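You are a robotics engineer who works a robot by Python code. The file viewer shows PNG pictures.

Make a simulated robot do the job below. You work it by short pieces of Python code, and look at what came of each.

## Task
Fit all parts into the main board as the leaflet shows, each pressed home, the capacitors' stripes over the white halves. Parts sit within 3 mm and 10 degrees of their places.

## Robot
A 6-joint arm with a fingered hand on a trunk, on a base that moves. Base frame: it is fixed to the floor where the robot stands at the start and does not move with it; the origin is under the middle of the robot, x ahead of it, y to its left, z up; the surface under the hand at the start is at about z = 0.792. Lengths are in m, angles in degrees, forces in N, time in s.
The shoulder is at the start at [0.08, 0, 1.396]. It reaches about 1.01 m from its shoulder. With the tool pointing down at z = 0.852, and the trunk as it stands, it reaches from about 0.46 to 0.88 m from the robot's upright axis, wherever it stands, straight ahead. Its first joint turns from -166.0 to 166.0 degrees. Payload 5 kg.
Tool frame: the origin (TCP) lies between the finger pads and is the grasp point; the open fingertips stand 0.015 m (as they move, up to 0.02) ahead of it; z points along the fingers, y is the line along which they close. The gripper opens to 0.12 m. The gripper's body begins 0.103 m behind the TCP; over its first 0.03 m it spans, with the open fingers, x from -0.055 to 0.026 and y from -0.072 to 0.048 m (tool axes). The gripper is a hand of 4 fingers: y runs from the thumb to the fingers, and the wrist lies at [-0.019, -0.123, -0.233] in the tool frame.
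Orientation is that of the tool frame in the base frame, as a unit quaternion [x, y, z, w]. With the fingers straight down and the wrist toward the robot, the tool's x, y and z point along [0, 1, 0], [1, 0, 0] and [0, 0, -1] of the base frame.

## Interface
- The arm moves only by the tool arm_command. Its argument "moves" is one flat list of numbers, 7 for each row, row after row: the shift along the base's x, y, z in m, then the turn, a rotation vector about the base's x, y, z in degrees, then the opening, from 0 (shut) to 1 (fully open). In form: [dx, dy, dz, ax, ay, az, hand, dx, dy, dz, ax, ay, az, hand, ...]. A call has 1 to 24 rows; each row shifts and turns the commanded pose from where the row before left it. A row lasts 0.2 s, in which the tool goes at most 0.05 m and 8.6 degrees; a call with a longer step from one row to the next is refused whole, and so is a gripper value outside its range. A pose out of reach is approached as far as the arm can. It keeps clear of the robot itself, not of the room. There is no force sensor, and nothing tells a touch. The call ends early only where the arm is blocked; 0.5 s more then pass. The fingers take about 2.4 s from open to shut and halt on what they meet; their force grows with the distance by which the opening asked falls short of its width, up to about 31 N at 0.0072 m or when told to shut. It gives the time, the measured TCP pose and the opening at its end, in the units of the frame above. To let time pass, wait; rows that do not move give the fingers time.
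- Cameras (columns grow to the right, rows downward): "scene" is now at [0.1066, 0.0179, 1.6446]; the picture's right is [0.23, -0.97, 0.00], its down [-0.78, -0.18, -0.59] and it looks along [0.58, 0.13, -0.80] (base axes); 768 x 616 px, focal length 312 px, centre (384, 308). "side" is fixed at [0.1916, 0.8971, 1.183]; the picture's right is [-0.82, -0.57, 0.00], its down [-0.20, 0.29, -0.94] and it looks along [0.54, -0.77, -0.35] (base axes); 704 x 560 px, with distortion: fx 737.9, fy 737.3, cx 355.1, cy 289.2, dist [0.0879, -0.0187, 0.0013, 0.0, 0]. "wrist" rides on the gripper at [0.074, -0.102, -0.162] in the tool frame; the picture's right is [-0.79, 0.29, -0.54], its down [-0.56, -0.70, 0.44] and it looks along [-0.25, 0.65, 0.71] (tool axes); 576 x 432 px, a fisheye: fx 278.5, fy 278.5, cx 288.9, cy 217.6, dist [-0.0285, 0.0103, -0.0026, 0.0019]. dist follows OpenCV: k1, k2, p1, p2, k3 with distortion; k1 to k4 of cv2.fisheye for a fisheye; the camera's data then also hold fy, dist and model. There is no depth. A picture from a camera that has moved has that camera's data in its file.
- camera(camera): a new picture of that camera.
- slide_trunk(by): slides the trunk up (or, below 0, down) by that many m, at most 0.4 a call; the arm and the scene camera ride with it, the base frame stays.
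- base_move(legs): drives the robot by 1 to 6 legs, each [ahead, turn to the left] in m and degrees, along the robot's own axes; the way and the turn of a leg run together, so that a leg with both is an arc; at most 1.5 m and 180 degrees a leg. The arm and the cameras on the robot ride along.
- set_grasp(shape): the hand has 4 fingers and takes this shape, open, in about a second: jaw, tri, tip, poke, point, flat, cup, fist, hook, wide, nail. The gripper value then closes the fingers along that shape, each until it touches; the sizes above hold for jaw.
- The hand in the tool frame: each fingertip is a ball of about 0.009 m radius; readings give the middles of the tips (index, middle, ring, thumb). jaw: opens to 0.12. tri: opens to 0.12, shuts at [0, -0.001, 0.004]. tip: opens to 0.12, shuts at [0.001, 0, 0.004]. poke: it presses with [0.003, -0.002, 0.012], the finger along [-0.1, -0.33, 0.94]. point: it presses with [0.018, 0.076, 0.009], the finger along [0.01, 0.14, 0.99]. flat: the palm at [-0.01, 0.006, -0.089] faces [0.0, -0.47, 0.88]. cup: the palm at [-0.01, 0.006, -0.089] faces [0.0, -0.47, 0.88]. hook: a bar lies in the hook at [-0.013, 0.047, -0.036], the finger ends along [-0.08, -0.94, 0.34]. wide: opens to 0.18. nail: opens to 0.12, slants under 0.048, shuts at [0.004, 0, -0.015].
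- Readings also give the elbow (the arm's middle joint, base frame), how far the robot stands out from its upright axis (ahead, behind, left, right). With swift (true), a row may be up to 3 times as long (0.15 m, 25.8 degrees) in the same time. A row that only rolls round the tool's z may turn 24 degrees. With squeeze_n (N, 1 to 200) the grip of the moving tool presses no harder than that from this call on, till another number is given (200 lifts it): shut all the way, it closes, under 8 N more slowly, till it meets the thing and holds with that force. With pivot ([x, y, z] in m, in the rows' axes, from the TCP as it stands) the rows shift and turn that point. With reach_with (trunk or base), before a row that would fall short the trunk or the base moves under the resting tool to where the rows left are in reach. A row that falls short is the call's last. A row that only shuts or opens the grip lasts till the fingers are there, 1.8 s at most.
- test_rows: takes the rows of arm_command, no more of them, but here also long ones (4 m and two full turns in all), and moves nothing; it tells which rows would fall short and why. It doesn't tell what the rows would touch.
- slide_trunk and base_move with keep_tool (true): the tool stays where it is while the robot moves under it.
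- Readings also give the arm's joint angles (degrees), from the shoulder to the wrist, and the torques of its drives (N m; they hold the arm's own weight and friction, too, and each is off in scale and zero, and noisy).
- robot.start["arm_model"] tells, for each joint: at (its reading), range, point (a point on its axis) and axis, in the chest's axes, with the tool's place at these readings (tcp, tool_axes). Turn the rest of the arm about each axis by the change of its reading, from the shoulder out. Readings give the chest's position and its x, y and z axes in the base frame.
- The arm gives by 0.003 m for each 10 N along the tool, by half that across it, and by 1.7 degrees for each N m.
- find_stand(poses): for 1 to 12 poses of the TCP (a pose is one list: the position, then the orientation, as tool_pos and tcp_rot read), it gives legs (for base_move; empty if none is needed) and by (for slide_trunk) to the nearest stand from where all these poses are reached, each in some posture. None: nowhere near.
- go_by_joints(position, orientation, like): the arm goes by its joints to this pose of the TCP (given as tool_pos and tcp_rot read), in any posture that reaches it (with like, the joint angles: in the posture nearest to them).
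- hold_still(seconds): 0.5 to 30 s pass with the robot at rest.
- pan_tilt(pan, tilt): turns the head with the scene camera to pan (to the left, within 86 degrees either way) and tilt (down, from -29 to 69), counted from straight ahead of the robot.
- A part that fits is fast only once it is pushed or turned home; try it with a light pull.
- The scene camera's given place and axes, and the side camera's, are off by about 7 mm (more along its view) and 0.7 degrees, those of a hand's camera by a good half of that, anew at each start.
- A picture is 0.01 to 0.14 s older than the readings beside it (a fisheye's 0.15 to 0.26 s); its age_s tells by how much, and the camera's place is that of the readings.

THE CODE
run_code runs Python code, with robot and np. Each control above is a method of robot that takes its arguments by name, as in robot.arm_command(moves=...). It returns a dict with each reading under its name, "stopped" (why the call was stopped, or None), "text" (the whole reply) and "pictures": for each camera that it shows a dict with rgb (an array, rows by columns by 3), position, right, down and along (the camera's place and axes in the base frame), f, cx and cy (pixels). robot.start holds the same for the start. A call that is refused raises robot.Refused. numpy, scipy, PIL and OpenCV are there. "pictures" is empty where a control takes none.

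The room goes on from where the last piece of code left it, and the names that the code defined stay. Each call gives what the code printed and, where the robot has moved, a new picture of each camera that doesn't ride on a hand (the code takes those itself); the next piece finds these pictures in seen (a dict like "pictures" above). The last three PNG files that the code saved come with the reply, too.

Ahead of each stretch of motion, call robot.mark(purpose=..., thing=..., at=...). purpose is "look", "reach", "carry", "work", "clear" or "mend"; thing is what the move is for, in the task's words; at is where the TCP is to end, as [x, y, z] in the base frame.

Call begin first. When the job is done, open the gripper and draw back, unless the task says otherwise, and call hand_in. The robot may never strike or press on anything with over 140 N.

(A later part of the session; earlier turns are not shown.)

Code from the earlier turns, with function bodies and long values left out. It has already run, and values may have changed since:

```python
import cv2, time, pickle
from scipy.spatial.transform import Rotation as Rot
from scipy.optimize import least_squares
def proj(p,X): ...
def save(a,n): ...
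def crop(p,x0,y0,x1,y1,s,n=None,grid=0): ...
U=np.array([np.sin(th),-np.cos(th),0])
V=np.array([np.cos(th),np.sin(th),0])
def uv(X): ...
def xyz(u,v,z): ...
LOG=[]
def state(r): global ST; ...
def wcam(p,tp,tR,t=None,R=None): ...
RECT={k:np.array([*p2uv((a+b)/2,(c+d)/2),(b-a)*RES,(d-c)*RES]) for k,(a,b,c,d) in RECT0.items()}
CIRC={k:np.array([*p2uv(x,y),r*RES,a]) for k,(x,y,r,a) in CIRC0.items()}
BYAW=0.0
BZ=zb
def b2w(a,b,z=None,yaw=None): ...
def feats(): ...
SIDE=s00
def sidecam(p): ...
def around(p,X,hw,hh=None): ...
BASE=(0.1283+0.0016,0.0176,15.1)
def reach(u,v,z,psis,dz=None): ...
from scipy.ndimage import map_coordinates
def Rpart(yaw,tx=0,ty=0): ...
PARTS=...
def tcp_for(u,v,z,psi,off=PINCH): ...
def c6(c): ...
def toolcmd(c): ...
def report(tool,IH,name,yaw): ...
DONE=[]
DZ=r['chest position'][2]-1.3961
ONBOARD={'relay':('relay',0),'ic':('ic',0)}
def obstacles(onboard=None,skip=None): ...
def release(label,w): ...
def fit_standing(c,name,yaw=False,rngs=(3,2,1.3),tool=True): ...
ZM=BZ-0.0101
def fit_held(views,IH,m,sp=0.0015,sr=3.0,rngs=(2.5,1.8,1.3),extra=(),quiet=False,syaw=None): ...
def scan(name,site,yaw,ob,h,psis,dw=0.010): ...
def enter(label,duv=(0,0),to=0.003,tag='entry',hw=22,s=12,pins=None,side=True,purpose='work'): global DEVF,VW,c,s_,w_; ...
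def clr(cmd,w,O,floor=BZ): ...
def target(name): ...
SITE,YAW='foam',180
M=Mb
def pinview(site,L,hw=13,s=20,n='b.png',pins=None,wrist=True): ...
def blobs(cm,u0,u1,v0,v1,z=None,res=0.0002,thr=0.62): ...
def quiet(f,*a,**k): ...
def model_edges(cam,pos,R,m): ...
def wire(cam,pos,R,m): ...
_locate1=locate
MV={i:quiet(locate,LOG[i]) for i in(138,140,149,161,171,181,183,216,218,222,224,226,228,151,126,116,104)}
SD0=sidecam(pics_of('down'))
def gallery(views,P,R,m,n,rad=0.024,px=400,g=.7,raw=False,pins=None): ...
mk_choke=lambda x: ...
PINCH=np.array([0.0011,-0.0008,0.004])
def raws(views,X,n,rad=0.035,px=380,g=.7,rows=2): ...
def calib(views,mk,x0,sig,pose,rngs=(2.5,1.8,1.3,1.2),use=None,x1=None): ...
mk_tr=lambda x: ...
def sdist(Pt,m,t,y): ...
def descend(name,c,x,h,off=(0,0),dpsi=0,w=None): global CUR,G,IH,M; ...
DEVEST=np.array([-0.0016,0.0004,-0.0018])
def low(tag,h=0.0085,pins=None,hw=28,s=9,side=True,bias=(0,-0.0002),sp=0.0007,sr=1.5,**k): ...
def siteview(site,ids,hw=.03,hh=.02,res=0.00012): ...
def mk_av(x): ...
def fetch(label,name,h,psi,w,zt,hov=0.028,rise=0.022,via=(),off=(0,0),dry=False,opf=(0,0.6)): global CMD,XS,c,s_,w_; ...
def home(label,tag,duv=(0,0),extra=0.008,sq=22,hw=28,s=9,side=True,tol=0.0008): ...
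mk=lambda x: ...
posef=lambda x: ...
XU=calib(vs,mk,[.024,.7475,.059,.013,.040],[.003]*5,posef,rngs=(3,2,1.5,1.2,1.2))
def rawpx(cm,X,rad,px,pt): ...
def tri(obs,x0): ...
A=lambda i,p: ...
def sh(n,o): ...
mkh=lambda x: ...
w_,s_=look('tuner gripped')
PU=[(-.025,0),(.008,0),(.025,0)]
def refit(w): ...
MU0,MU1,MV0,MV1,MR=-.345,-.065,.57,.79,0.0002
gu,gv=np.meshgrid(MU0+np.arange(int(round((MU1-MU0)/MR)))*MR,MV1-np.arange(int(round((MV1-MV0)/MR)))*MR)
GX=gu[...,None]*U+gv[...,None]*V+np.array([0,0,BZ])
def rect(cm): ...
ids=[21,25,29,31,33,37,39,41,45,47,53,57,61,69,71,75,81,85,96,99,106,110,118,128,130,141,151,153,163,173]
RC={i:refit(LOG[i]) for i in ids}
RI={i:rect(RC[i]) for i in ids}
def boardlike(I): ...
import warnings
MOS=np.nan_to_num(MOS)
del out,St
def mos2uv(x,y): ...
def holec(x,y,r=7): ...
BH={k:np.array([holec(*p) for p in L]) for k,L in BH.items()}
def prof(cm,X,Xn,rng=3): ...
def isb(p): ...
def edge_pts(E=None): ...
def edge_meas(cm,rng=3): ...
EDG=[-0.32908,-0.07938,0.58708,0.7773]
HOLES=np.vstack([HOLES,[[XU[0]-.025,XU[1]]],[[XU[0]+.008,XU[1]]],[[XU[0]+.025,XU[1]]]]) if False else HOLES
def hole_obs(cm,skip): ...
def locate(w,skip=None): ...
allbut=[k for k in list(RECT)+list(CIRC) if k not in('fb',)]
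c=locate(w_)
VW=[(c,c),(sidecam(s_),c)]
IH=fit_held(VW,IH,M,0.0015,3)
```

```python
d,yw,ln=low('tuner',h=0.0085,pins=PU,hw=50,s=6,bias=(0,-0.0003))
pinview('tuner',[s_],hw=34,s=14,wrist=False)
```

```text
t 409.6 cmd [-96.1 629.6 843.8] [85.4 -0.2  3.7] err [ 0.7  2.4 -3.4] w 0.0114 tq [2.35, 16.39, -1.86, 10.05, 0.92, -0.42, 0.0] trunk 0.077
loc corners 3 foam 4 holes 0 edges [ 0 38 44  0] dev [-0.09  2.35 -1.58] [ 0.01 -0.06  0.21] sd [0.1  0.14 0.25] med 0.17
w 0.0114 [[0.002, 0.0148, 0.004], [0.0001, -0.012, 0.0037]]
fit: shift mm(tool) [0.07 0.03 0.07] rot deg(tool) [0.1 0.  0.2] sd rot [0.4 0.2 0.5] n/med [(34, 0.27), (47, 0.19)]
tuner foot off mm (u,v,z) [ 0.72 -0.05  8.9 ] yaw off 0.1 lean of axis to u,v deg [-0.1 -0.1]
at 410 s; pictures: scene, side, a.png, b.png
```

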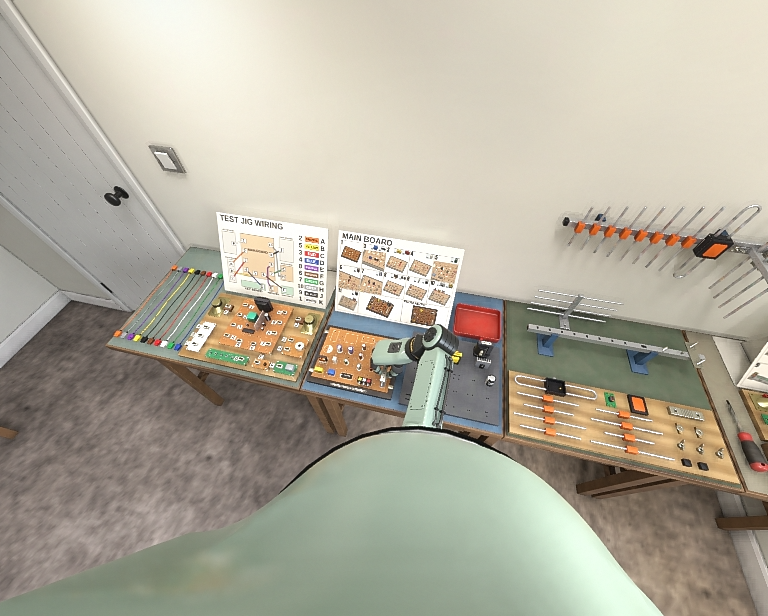

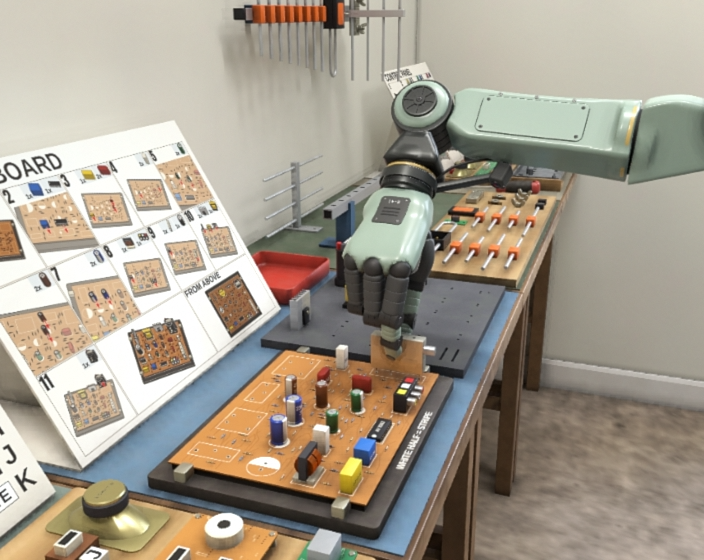

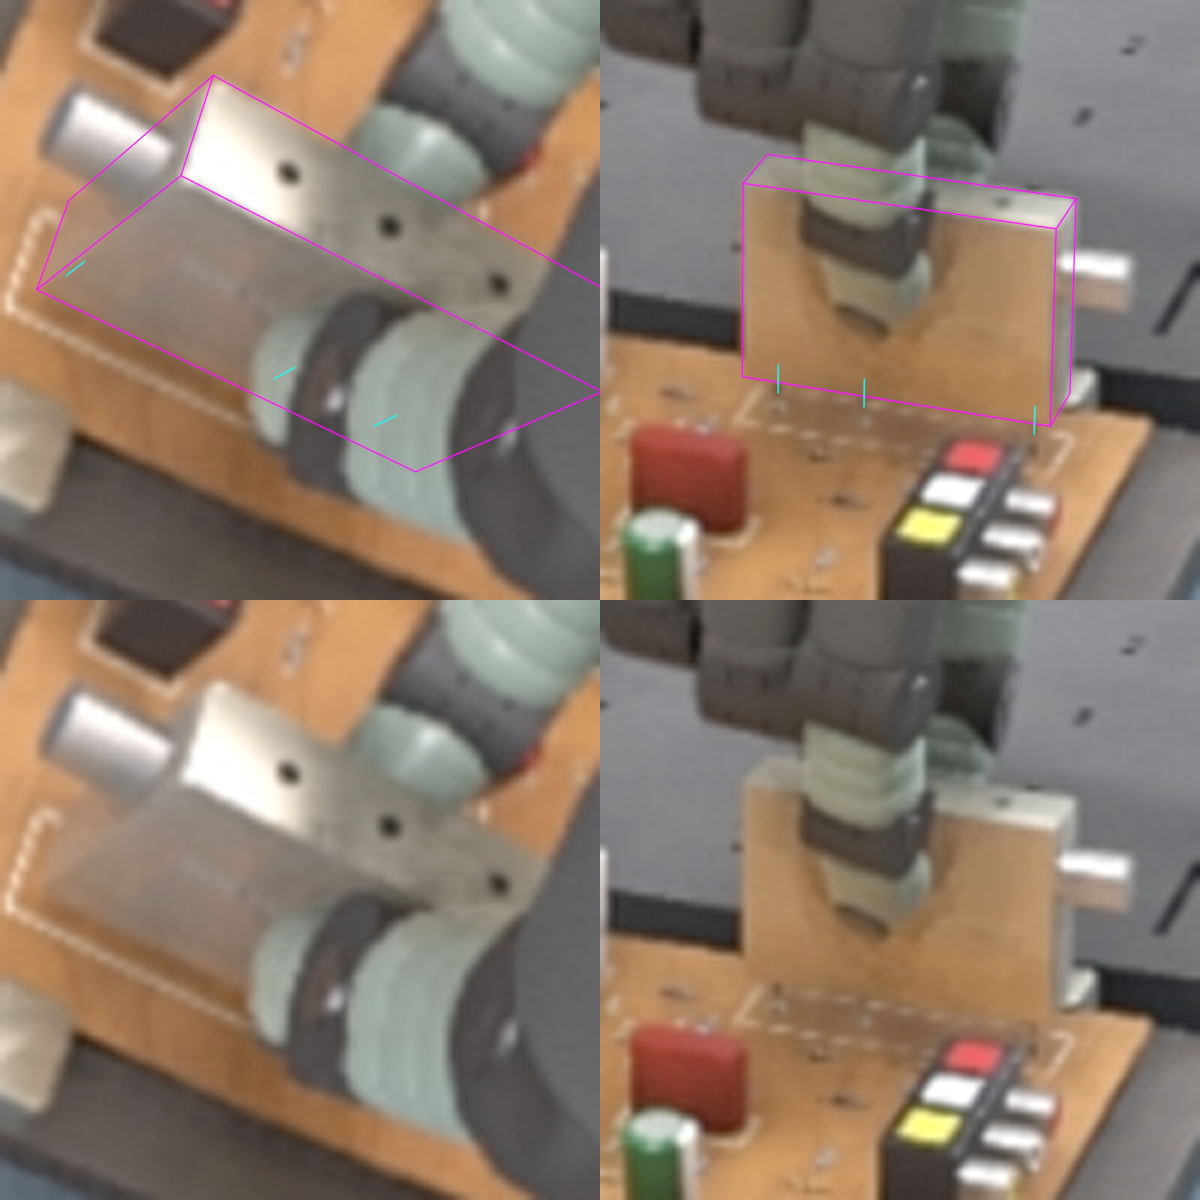

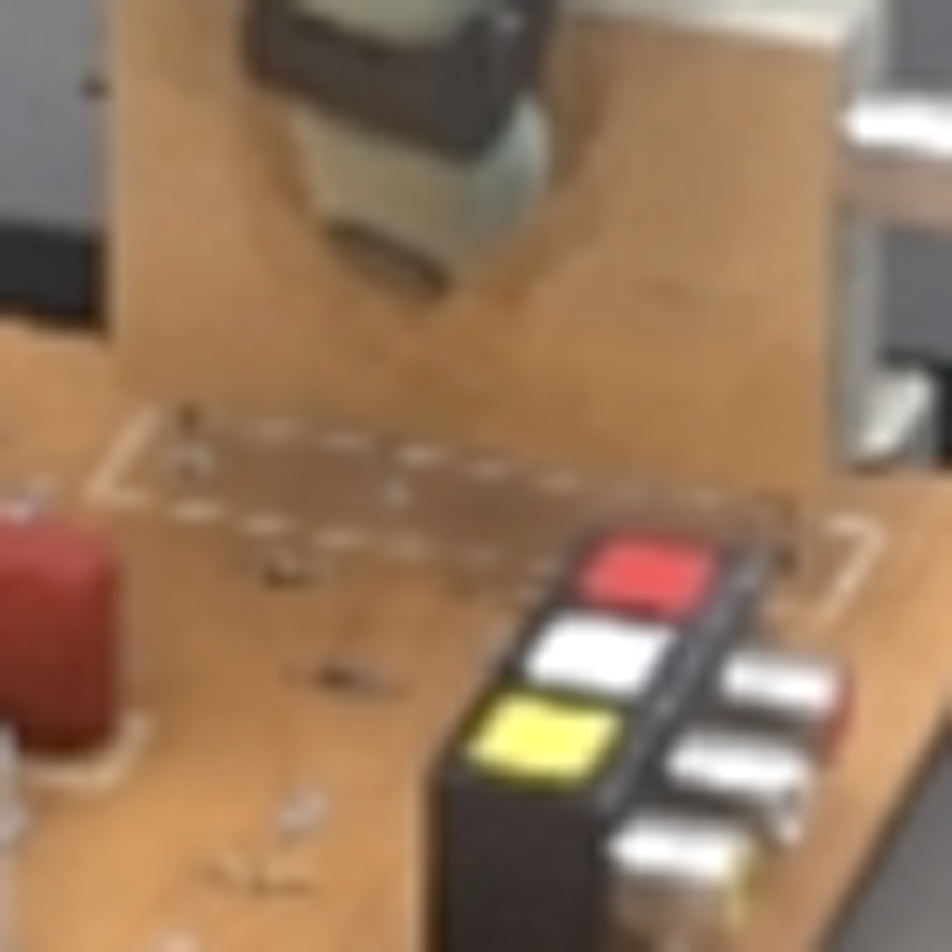

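```python
d,load=enter('tuner',duv=(-0.0007,-0.0002),to=0.0022,pins=PU,hw=50,s=6)
```

```text
t 410.9 cmd [-96.8 629.4 837.1] [85.4 -0.2  3.7] err [-0.6  1.8  0.3] w 0.0117 tq [1.8, 14.66, -2.0, 8.22, 0.33, -0.33, -0.01] trunk 0.077
loc corners 4 foam 4 holes 0 edges [ 0 33 45  0] dev [-0.93  2.41  0.31] [-0.03  0.01  0.13] sd [0.09 0.13 0.23] med 0.19
fit: shift mm(tool) [ 0.45 -0.05 -0.63] rot deg(tool) [1.1 0.3 0.1] sd rot [0.4 0.2 0.5] n/med [(37, 0.29), (53, 0.36)]
tuner foot off mm (u,v,z) [-0.27 -0.86  4.72] yaw off -0.1 lean of axis to u,v deg [-1.1  0.4]
load ~ 6.3 [[0.002, 0.0148, 0.004], [0.0001, -0.012, 0.0037]]
at 411 s; pictures: scene, side, a.png
```

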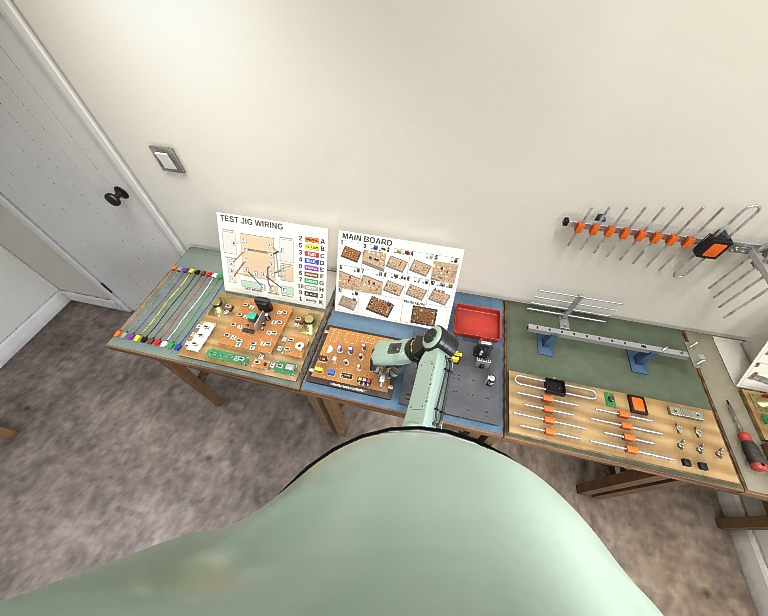

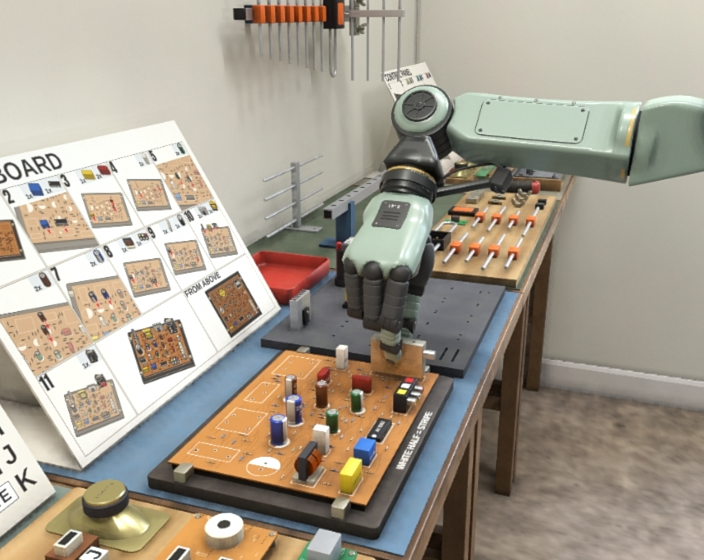

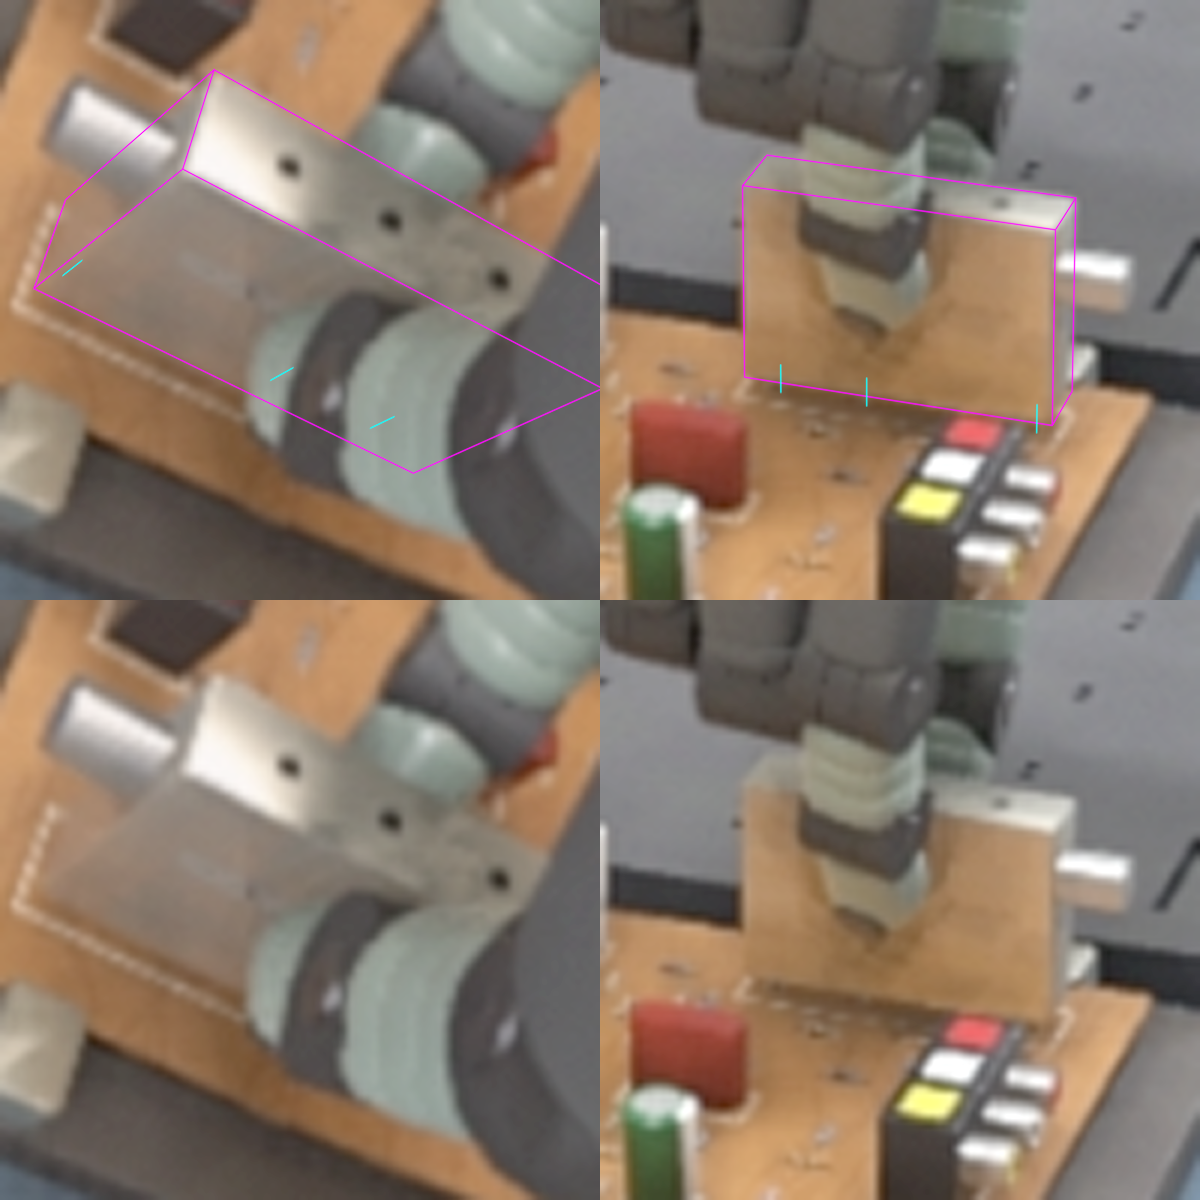

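```python
home('tuner','tuner',duv=(0.0009,-0.0002),extra=0.008,sq=22,hw=50,s=6)
```

```text
t 412.7 cmd [-95.9 629.2 826.9] [85.4 -0.2  3.7] err [0.1 5.7 4.4] w 0.0109 tq [1.32, 6.74, -1.89, 3.67, -1.06, -1.51, -0.08] trunk 0.077
loc corners 0 foam 4 holes 0 edges [ 0 21 13  0] dev [-0.62  5.77  5.27] [ 0.04  0.1  -0.19] sd [0.12 0.14 0.35] med 0.21
w 0.0109 load N ~ 22.8 tool over board 29.5 foot if unmoved [ 0.3  3.  -1.2]
tuner seat mm [-0.22 -0.25  0.59] [33, 49]
[[0.0069, 0.0142, 0.0056], [0.002, -0.0125, 0.0031]]
fit: shift mm(tool) [0.01 0.07 0.1 ] rot deg(tool) [ 0.6 -0.4  0.4] sd rot [0.4 0.2 0.4] n/med [(34, 0.14), (49, 0.22)]
tuner foot off mm (u,v,z) [ 0.03 -0.11  0.5 ] yaw off -0.4 lean of axis to u,v deg [-0.7 -0.3]
t 414.8 cmd [-95.9 629.2 837.1] [85.4 -0.2  3.7] err [ 0.6  2.1 -4.2] w 0.0098 tq [2.5, 16.7, -1.77, 10.51, 1.54, -1.0, 0.21] trunk 0.077
loc corners 0 foam 4 holes 0 edges [ 0 23 45  0] dev [-0.58  2.13 -2.51] [0.01 0.04 0.1 ] sd [0.13 0.14 0.34] med 0.19
w 0.0106 load N ~ -3.1 tool over board 31.9 foot if unmoved [ 0.4 -0.7  1.3]
tuner seat mm [-0.03 -0.29  0.36] [35, 48]
at 415 s; pictures: scene, side, b.png, c.png
```

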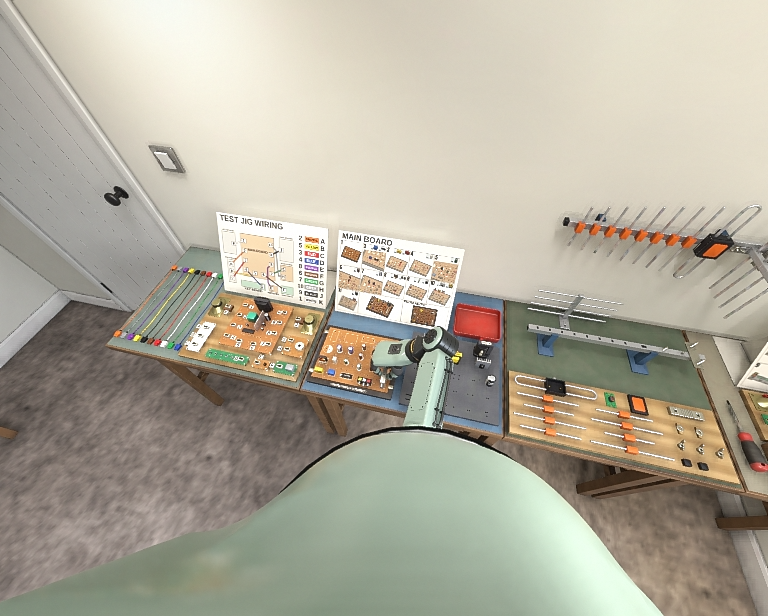

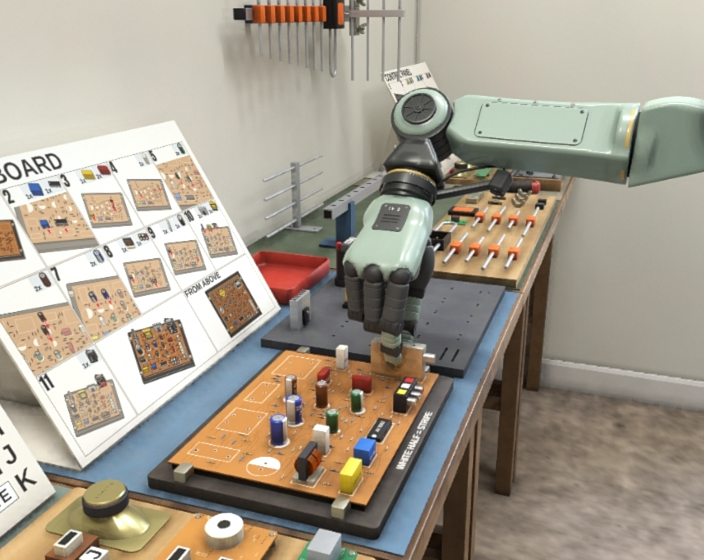

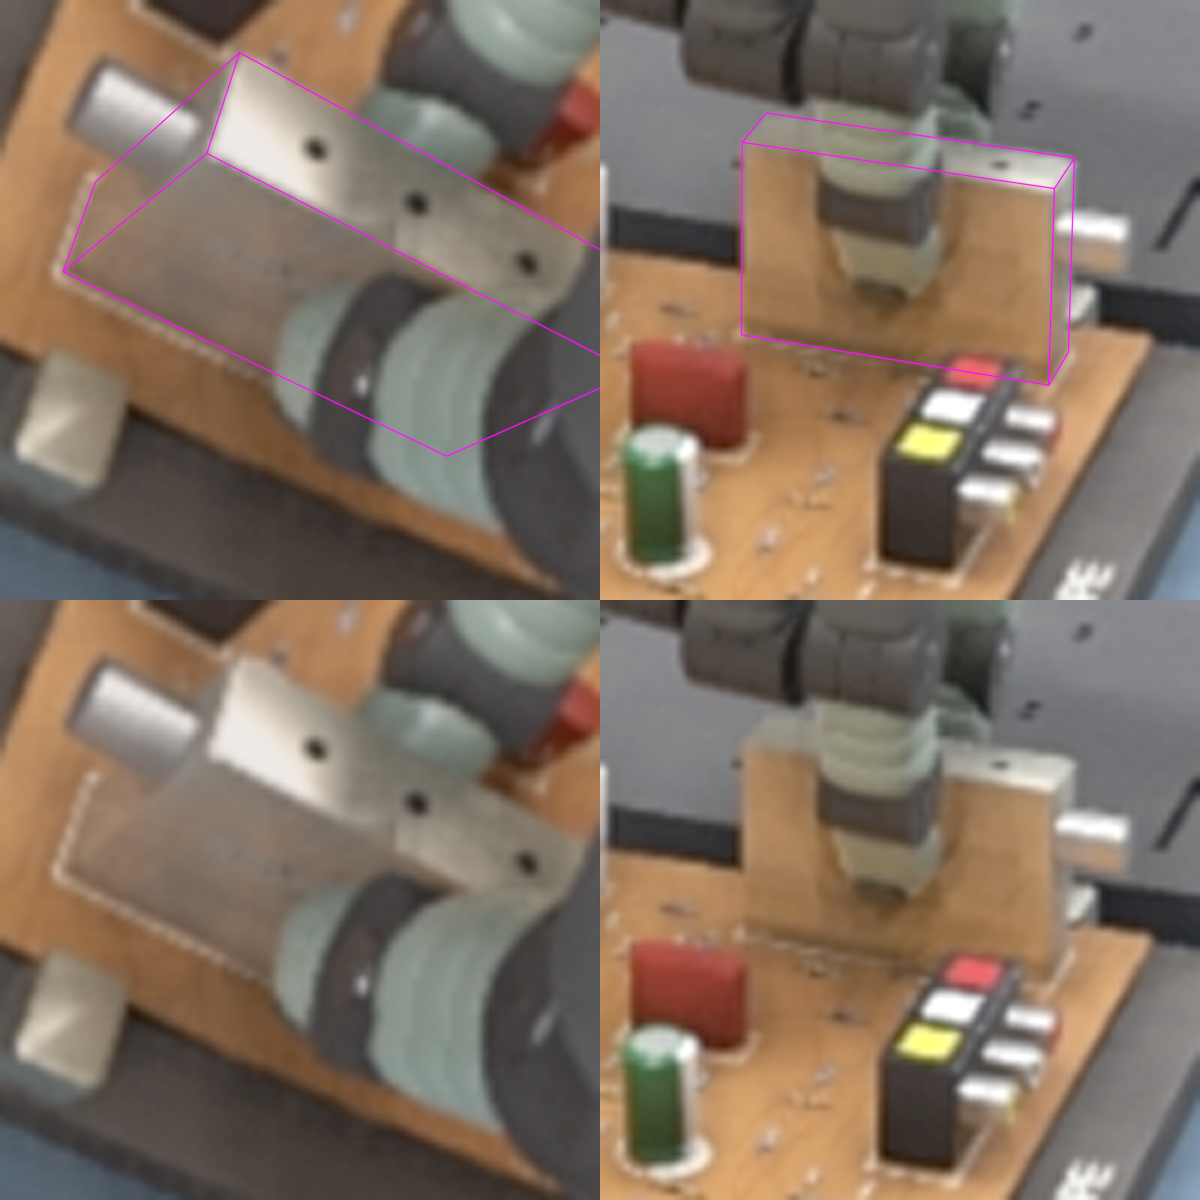

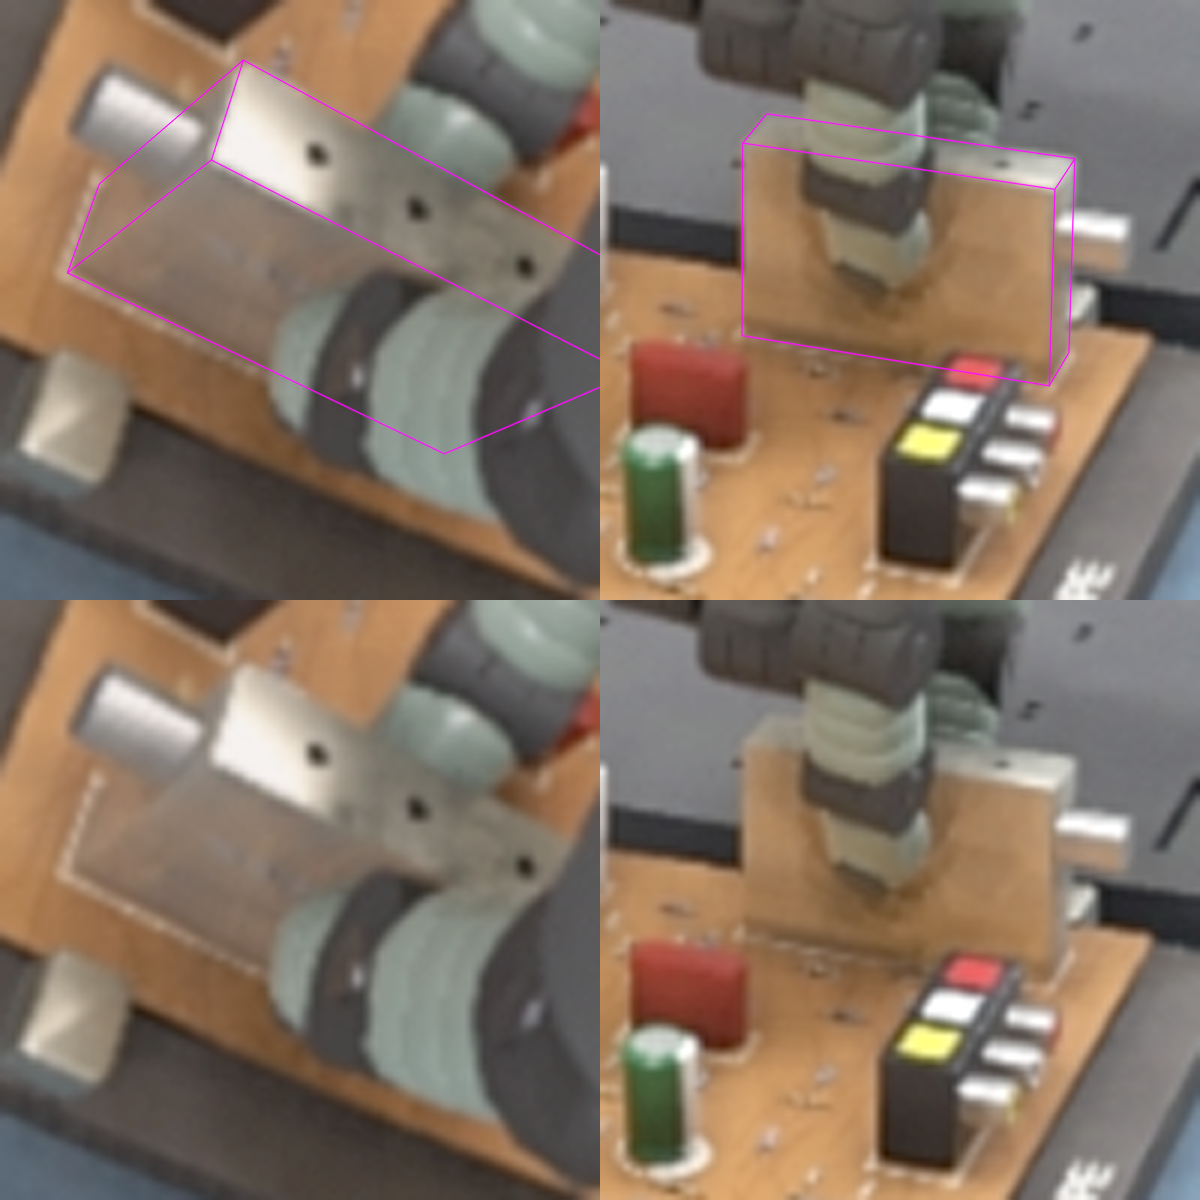

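```python
def dot(cm,X,r=3,sign=1):
    q=proj(cm,X); g=cm['rgb'].astype(float).mean(2)*sign
    xi,yi=np.round(q).astype(int); p=g[yi-2:yi+3,xi-2:xi+3]; a,b=np.unravel_index(p.argmin(),p.shape); xi+=b-2; yi+=a-2
    p=g[yi-r:yi+r+1,xi-r:xi+r+1]; yy,xx=np.mgrid[-r:r+1,-r:r+1]
    f=lambda x:(x[0]+x[5]*xx+x[6]*yy-x[1]*np.exp(-((xx-x[2])**2+(yy-x[3])**2)/(2*x[4]**2))-p).ravel()
    s=least_squares(f,[np.median(p),np.median(p)-p.min(),0,0,1,0,0],loss='soft_l1',f_scale=4); return np.array([xi+s.x[2],yi+s.x[3]]),s.x[1]
DOT=[]
for dx in(-.017,-.003,.012):
    X0=[XU[0]+dx,XU[1],ZM+.040]
    for it in range(2):
        ob_=[(cm,dot(cm,xyz(*X0),2)[0]) for cm in [MV[i] for i in(149,181,183,228,126,240,222,224,216)]]
        X0,e=tri(ob_,X0)
    DOT.append(X0-[XU[0],XU[1],ZM]); print((DOT[-1]*1e3).round(2),round(e,2),'side res',(dot(SD0,xyz(*X0),2)[0]-proj(SD0,xyz(*X0))).round(2))
for iw in (272,274,276,278):
    cw=quiet(locate,LOG[iw]); cs=sidecam(LOG[iw+1]); print(LOG[iw]['tag'])
    for k,D in enumerate(DOT):
        X0=uv(target('tuner')+Rpart(90+BYAW)@D)+[0,0,{272:.0089,274:.0047}.get(iw,0)]
        pw=dot(cw,xyz(*X0),3)[0]
        if k==0:
            x,e=tri([(cw,pw),(cs,dot(cs,xyz(*X0),2)[0])],X0); print('  tri',((x-uv(target('tuner')+Rpart(90+BYAW)@D))*1e3).round(2),round(e,2))
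```

```text
[-17.77  -0.28  40.34] 2.6 side res [ 1.68 -6.68]
[-4.24 -0.26 40.13] 0.53 side res [ 0.06 -2.55]
[11.93 -0.3  40.27] 0.41 side res [-0.13  0.17]
tuner low
  tri [ 0.32 -0.17  8.37] 0.07
entry
  tri [-1.47 -0.68  4.34] 0.06
tuner pressed
  tri [ 2.39 -0.11  5.49] 5.2
tuner pulled
  tri [-0.69  4.27  2.23] 10.95
at 415 s; pictures: none, as the robot has not moved
```

```python
DOT=[]
for dx in(-.0175,-.0042,.012):
    X0=[XU[0]+dx,XU[1]-.0002,ZM+.0402]
    ob_=[(cm,dot(cm,xyz(*X0),2)[0]) for cm in [MV[i] for i in(149,181,183,228,126,240,222,224,216,266)]]
    ob_=[o for o in ob_ if np.linalg.norm(o[1]-proj(o[0],xyz(*X0)))<1.6]
    s=least_squares(lambda x:np.concatenate([proj(cm,xyz(*x))-p for cm,p in ob_]),X0,x_scale=.001,loss='cauchy',f_scale=.3); X0=s.x
    DOT.append(X0-[XU[0],XU[1],ZM]); print((DOT[-1]*1e3).round(2),len(ob_),abs(s.fun).round(1))
ims=[]
for iw in (272,274,276,278):
    cw=quiet(locate,LOG[iw]); cs=sidecam(LOG[iw+1]); print(LOG[iw]['tag'])
    X0=target('tuner')+Rpart(90+BYAW)@DOT[0]+[0,0,{272:.0089,274:.0047}.get(iw,0)]
    row=[]
    for cm in(cw,cs):
        bx=around(cm,X0,10); im=crop(cm,*bx,16).copy(); q=(proj(cm,X0)-bx[:2]+.5)*16; cv2.drawMarker(im,tuple(int(a) for a in q),(255,0,255),0,14); row.append(im)
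    ims.append(np.vstack(row))
save(np.hstack(ims),'a.png')
```

```text
[-18.18  -0.32  40.19] 9 [0.1 0.2 0.4 0.4 0.  0.2 0.2 0.4 0.  0.2 0.1 0.  0.1 0.1 0.  0.  0.  0. ]
[-4.28 -0.22 40.04] 10 [0.3 0.3 0.5 0.2 0.2 0.2 0.1 0.2 0.2 0.6 0.  0.2 0.1 0.1 0.  0.1 0.  0.2 0.  0.1]
[11.92 -0.33 40.26] 9 [0.1 0.4 0.  0.1 0.2 0.  0.1 0.2 0.  0.2 0.1 0.1 0.1 0.1 0.1 0.1 0.  0. ]
tuner low
entry
tuner pressed
tuner pulled
at 415 s; pictures: a.png
```

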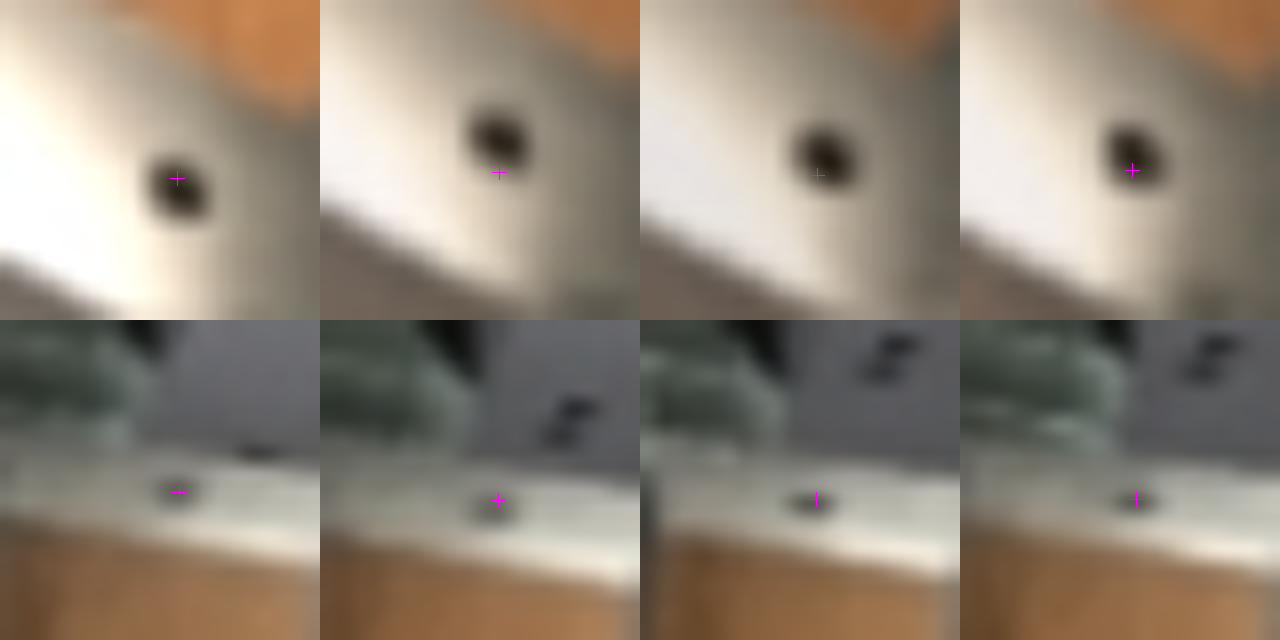

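```python
ob=dict(ONBOARD); ob['tuner']=('tuner',90)
Xb=xyz(.2292,.6951,ZM+.019)
for i in MV: print(i,(uv(MV[i]['position'])).round(3), proj(MV[i],Xb).round(0))
raws([MV[i] for i in (138,140,181,183,149,116,161)]+[SD0],Xb,'a.png',rad=.03,px=400)
scan('big','big',0,ob,0.026,[-90,-75,-60,-45,-30])
print(BASE,DZ)
```

```text
138 [0.105 0.628 1.002] [252. 233.]
140 [0.106 0.627 0.975] [266. 219.]
149 [-0.04   0.628  1.006] [353. 219.]
161 [0.171 0.575 1.006] [296. 342.]
171 [-0.027  0.574  1.005] [393. 460.]
181 [0.004 0.645 1.006] [321. 215.]
183 [0.005 0.641 0.978] [335. 199.]
216 [0.051 0.521 0.969] [389. 258.]
218 [-0.063  0.529  0.822] [307. 267.]
222 [0.155 0.551 1.004] [416. 285.]
224 [0.149 0.559 1.006] [416. 268.]
226 [0.149 0.559 1.001] [418. 265.]
228 [0.003 0.643 0.977] [338. 200.]
151 [-0.103  0.547  1.023] [419. 450.]
126 [-0.084  0.628  1.003] [374. 214.]
116 [0.092 0.502 1.005] [337. 232.]
104 [-0.089  0.552  1.004] [427. 324.]
240 [0.044 0.605 1.003] [358. 334.]
254 [0.149 0.619 1.   ] [191. 495.]
266 [-0.054  0.659  1.013] [400. 400.]
268 [-0.055  0.657  0.985] [422. 396.]
big big -90 90 pick 34.5 hsB place -1.7 blueB reach 0.0 0.0
big big -75 105 pick 39.5 hsB place -0.7 blueB reach 0.0 0.0
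big big -60 120 pick 35.5 hsB place 4.1 blueB reach 0.0 0.0
big big -45 135 pick 27.7 hsB place 4.5 choke reach 0.0 0.0278
big big -30 150 pick 18.8 hsB place -1.9 choke reach 0.0 0.0936
(0.1299, 0.0176, 15.1) 0.08650000000000002
at 415 s; pictures: a.png
```

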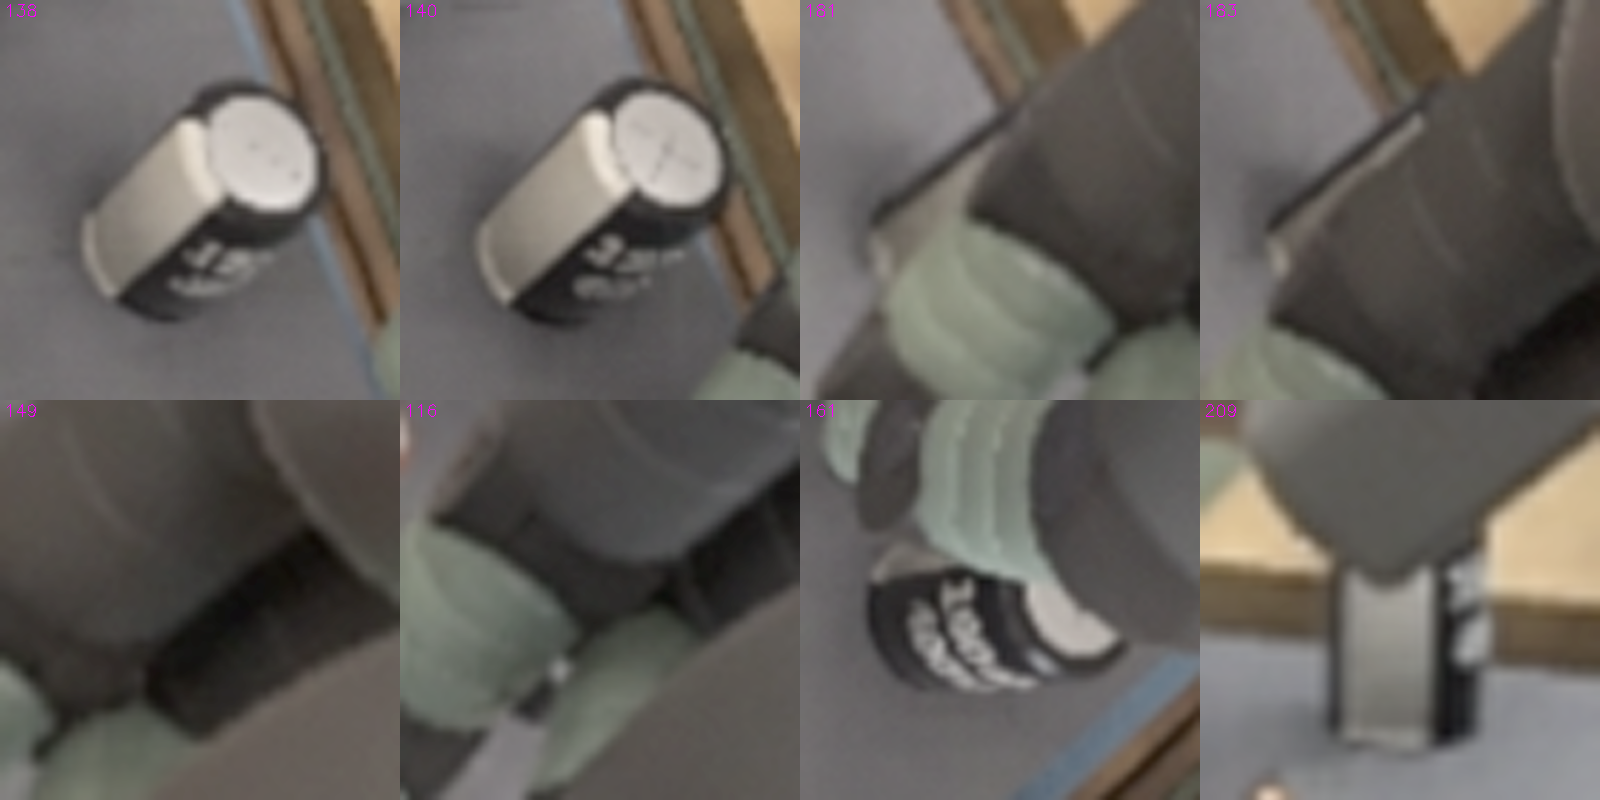

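```python
mb=PARTS['big'][0]
for i in (138,140): 
    x,ps=fit_standing(MV[i],'big',yaw=True); print(x)
mkc=None
gallery([MV[138],MV[140],SD0],*ps,mb,'a.png',rad=.03,px=450)
t=uv(target('big')); O=obstacles(ob,'big')
for h in(0.026,0.029):
  for pp in (115,120,125,130,135,-45,-50):
    p=c6(tcp_for(t[0],t[1],BZ+h,pp,PINCH)); print(h,pp,[clr(p,w,O)[0] for w in(0.022,0.033)],reach(*p[:3],[pp],0.077)[0][1:],reach(p[0],p[1],p[2]+.045,[pp],0.077)[0][1])
for pp in (135,130,-55,-50): print(pp,reach(.229,.695,ZM+.03,[pp],.077))
print(uv(SIDE['position']), ST.get('trunk'), ST.keys())
```

```text
big stands off by mm [-0.47 -0.2 ] n 37
[-4.70454885e-04 -1.99173397e-04 -1.52601174e+00]
big stands off by mm [-0.38 -0.24] n 48
[-3.80853031e-04 -2.40185557e-04 -1.30425255e+00]
0.026 115 [[(5.9, 'blueB'), (14.7, 'choke')], [(2.6, 'blueB'), (14.7, 'choke')]] (np.float64(0.0), [-22.0, 35.0, 44.0, 37.0, -84.0, -99.0]) 0.0
0.026 120 [[(7.3, 'blueB'), (12.5, 'choke')], [(4.5, 'blueB'), (12.2, 'choke')]] (np.float64(0.0), [-22.0, 38.0, 39.0, 37.0, -85.0, -104.0]) 0.0
0.026 125 [[(8.8, 'blueB'), (10.4, 'choke')], [(6.5, 'blueB'), (9.7, 'choke')]] (np.float64(0.0), [-22.0, 42.0, 33.0, 36.0, -85.0, -109.0]) 0.0
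0.026 130 [[(8.3, 'choke'), (10.5, 'blueB')], [(7.2, 'choke'), (8.7, 'blueB')]] (np.float64(0.0), [-23.0, 46.0, 24.0, 35.0, -84.0, -115.0]) 0.0
0.026 135 [[(6.4, 'choke'), (12.2, 'blueB')], [(4.8, 'choke'), (11.0, 'blueB')]] (np.float64(0.0117), [-23.0, 52.0, 12.0, 35.0, -81.0, -122.0]) 0.0
0.026 -45 [[(8.2, 'choke'), (11.5, 'blueB')], [(5.6, 'choke'), (10.4, 'blueB')]] (np.float64(0.0), [-46.0, 26.0, 61.0, -37.0, -88.0, 93.0]) 0.0
0.026 -50 [[(9.6, 'blueB'), (9.7, 'choke')], [(7.8, 'choke'), (7.9, 'blueB')]] (np.float64(0.0), [-46.0, 28.0, 57.0, -37.0, -90.0, 98.0]) 0.0
0.029 115 [[(7.4, 'blueB'), (15.1, 'choke')], [(3.9, 'blueB'), (15.0, 'choke')]] (np.float64(0.0), [-22.0, 35.0, 45.0, 37.0, -84.0, -98.0]) 0.0
0.029 120 [[(8.6, 'blueB'), (13.2, 'choke')], [(5.6, 'blueB'), (12.7, 'choke')]] (np.float64(0.0), [-22.0, 38.0, 40.0, 37.0, -85.0, -103.0]) 0.0
0.029 125 [[(10.1, 'blueB'), (11.3, 'choke')], [(7.4, 'blueB'), (10.2, 'choke')]] (np.float64(0.0), [-22.0, 41.0, 34.0, 36.0, -86.0, -109.0]) 0.0
0.029 130 [[(9.5, 'choke'), (11.6, 'blueB')], [(7.8, 'choke'), (9.4, 'blueB')]] (np.float64(0.0), [-23.0, 45.0, 26.0, 35.0, -85.0, -115.0]) 0.0
0.029 135 [[(7.7, 'choke'), (13.3, 'blueB')], [(5.5, 'choke'), (11.4, 'blueB')]] (np.float64(0.0067), [-23.0, 52.0, 12.0, 34.0, -81.0, -122.0]) 0.0
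0.029 -45 [[(9.3, 'choke'), (12.2, 'blueB')], [(6.8, 'choke'), (10.7, 'blueB')]] (np.float64(0.0), [-46.0, 26.0, 61.0, -37.0, -88.0, 93.0]) 0.0
0.029 -50 [[(10.4, 'blueB'), (10.7, 'choke')], [(8.5, 'blueB'), (8.7, 'choke')]] (np.float64(0.0), [-46.0, 28.0, 58.0, -37.0, -91.0, 97.0]) 0.0
135 [(135, np.float64(0.0696), [26.0, 52.0, 12.0, 11.0, -96.0, -163.0])]
130 [(130, np.float64(0.0638), [27.0, 52.0, 12.0, 14.0, -95.0, -160.0])]
-55 [(-55, np.float64(0.0), [17.0, 5.0, 89.0, -24.0, -65.0, 42.0])]
-50 [(-50, np.float64(0.0), [19.0, 5.0, 90.0, -21.0, -63.0, 36.0])]
[-0.81309225  0.41695868  1.18474313] None dict_keys(['stopped', 'time_s', 'tool_pos', 'tcp_rot', 'width', 'shape', 'fingertips', 'joint angles', 'joint torques', 'elbow', 'trunk travel left (down, up)', 'robot x, y, heading', 'stands out', 'chest position', 'chest axes', 'head pan, tilt', 'cmd'])
at 415 s; pictures: a.png
```

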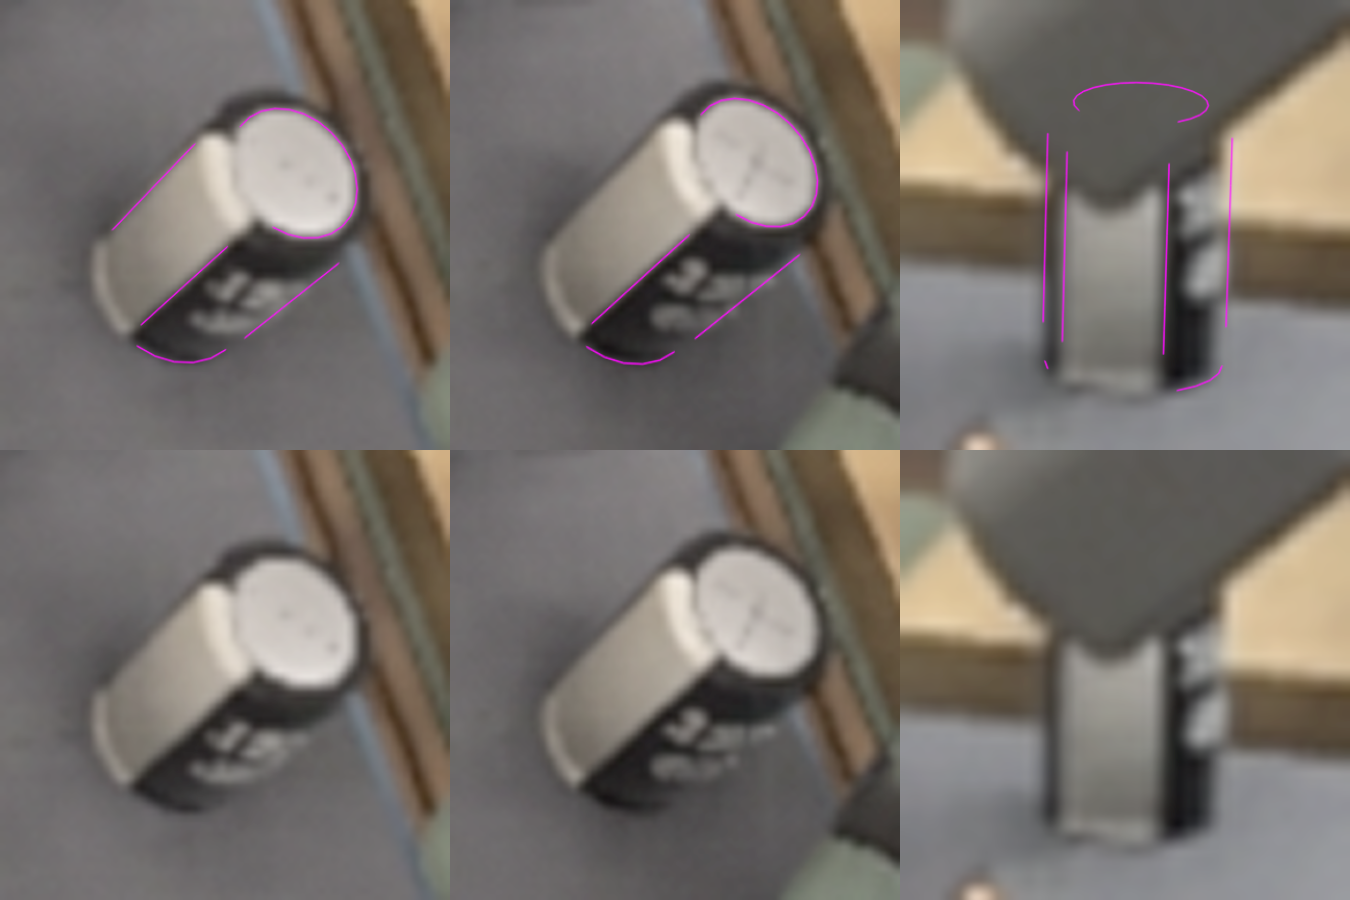

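```python
PARTS['big'][1]-=0.0004; PARTS['big'][2]-=0.0002; DZ=0.077
HOLES=np.vstack([HOLES,[[XU[0]-.025,XU[1]-.0002]],[[XU[0]+.008,XU[1]-.0002]],[[XU[0]+.025,XU[1]-.0002]]]) if False else HOLES
release('tuner',0.026)
ps=fetch('big capacitor','big',0.025,-56,0.037,0.866,hov=0.03,rise=0.026,opf=(0.15,0.7))
gallery([c,sidecam(s_)],*ps,PARTS['big'][0],'a.png',rad=.04,px=500)
```

```text
clear (np.float64(13.2), 'av') (np.float64(10.2), 'tuner') at grasp ([(34.9, 'hsB'), (59.1, 'fb')], 16.0)
t 421.9 cmd [231.7 694.  853.4] [-56.   0.   0.] err [-0.7  3.  -2.6] w 0.0337 tq [1.99, 17.19, -2.06, 10.35, -1.39, 0.65, -0.01] trunk 0.077
loc corners 0 foam 11 holes 0 edges [0 0 0 0] dev [-1.47  3.02 -1.81] [-0.01 -0.01  0.04] sd [0.13 0.16 0.3 ] med 0.07
big stands off by mm [-0.33 -0.28] n 50
w 0.0337 [[0.0002, 0.0272, 0.0053], [0.0, -0.0282, 0.0037]]
at 422 s; pictures: scene, side, a.png
```

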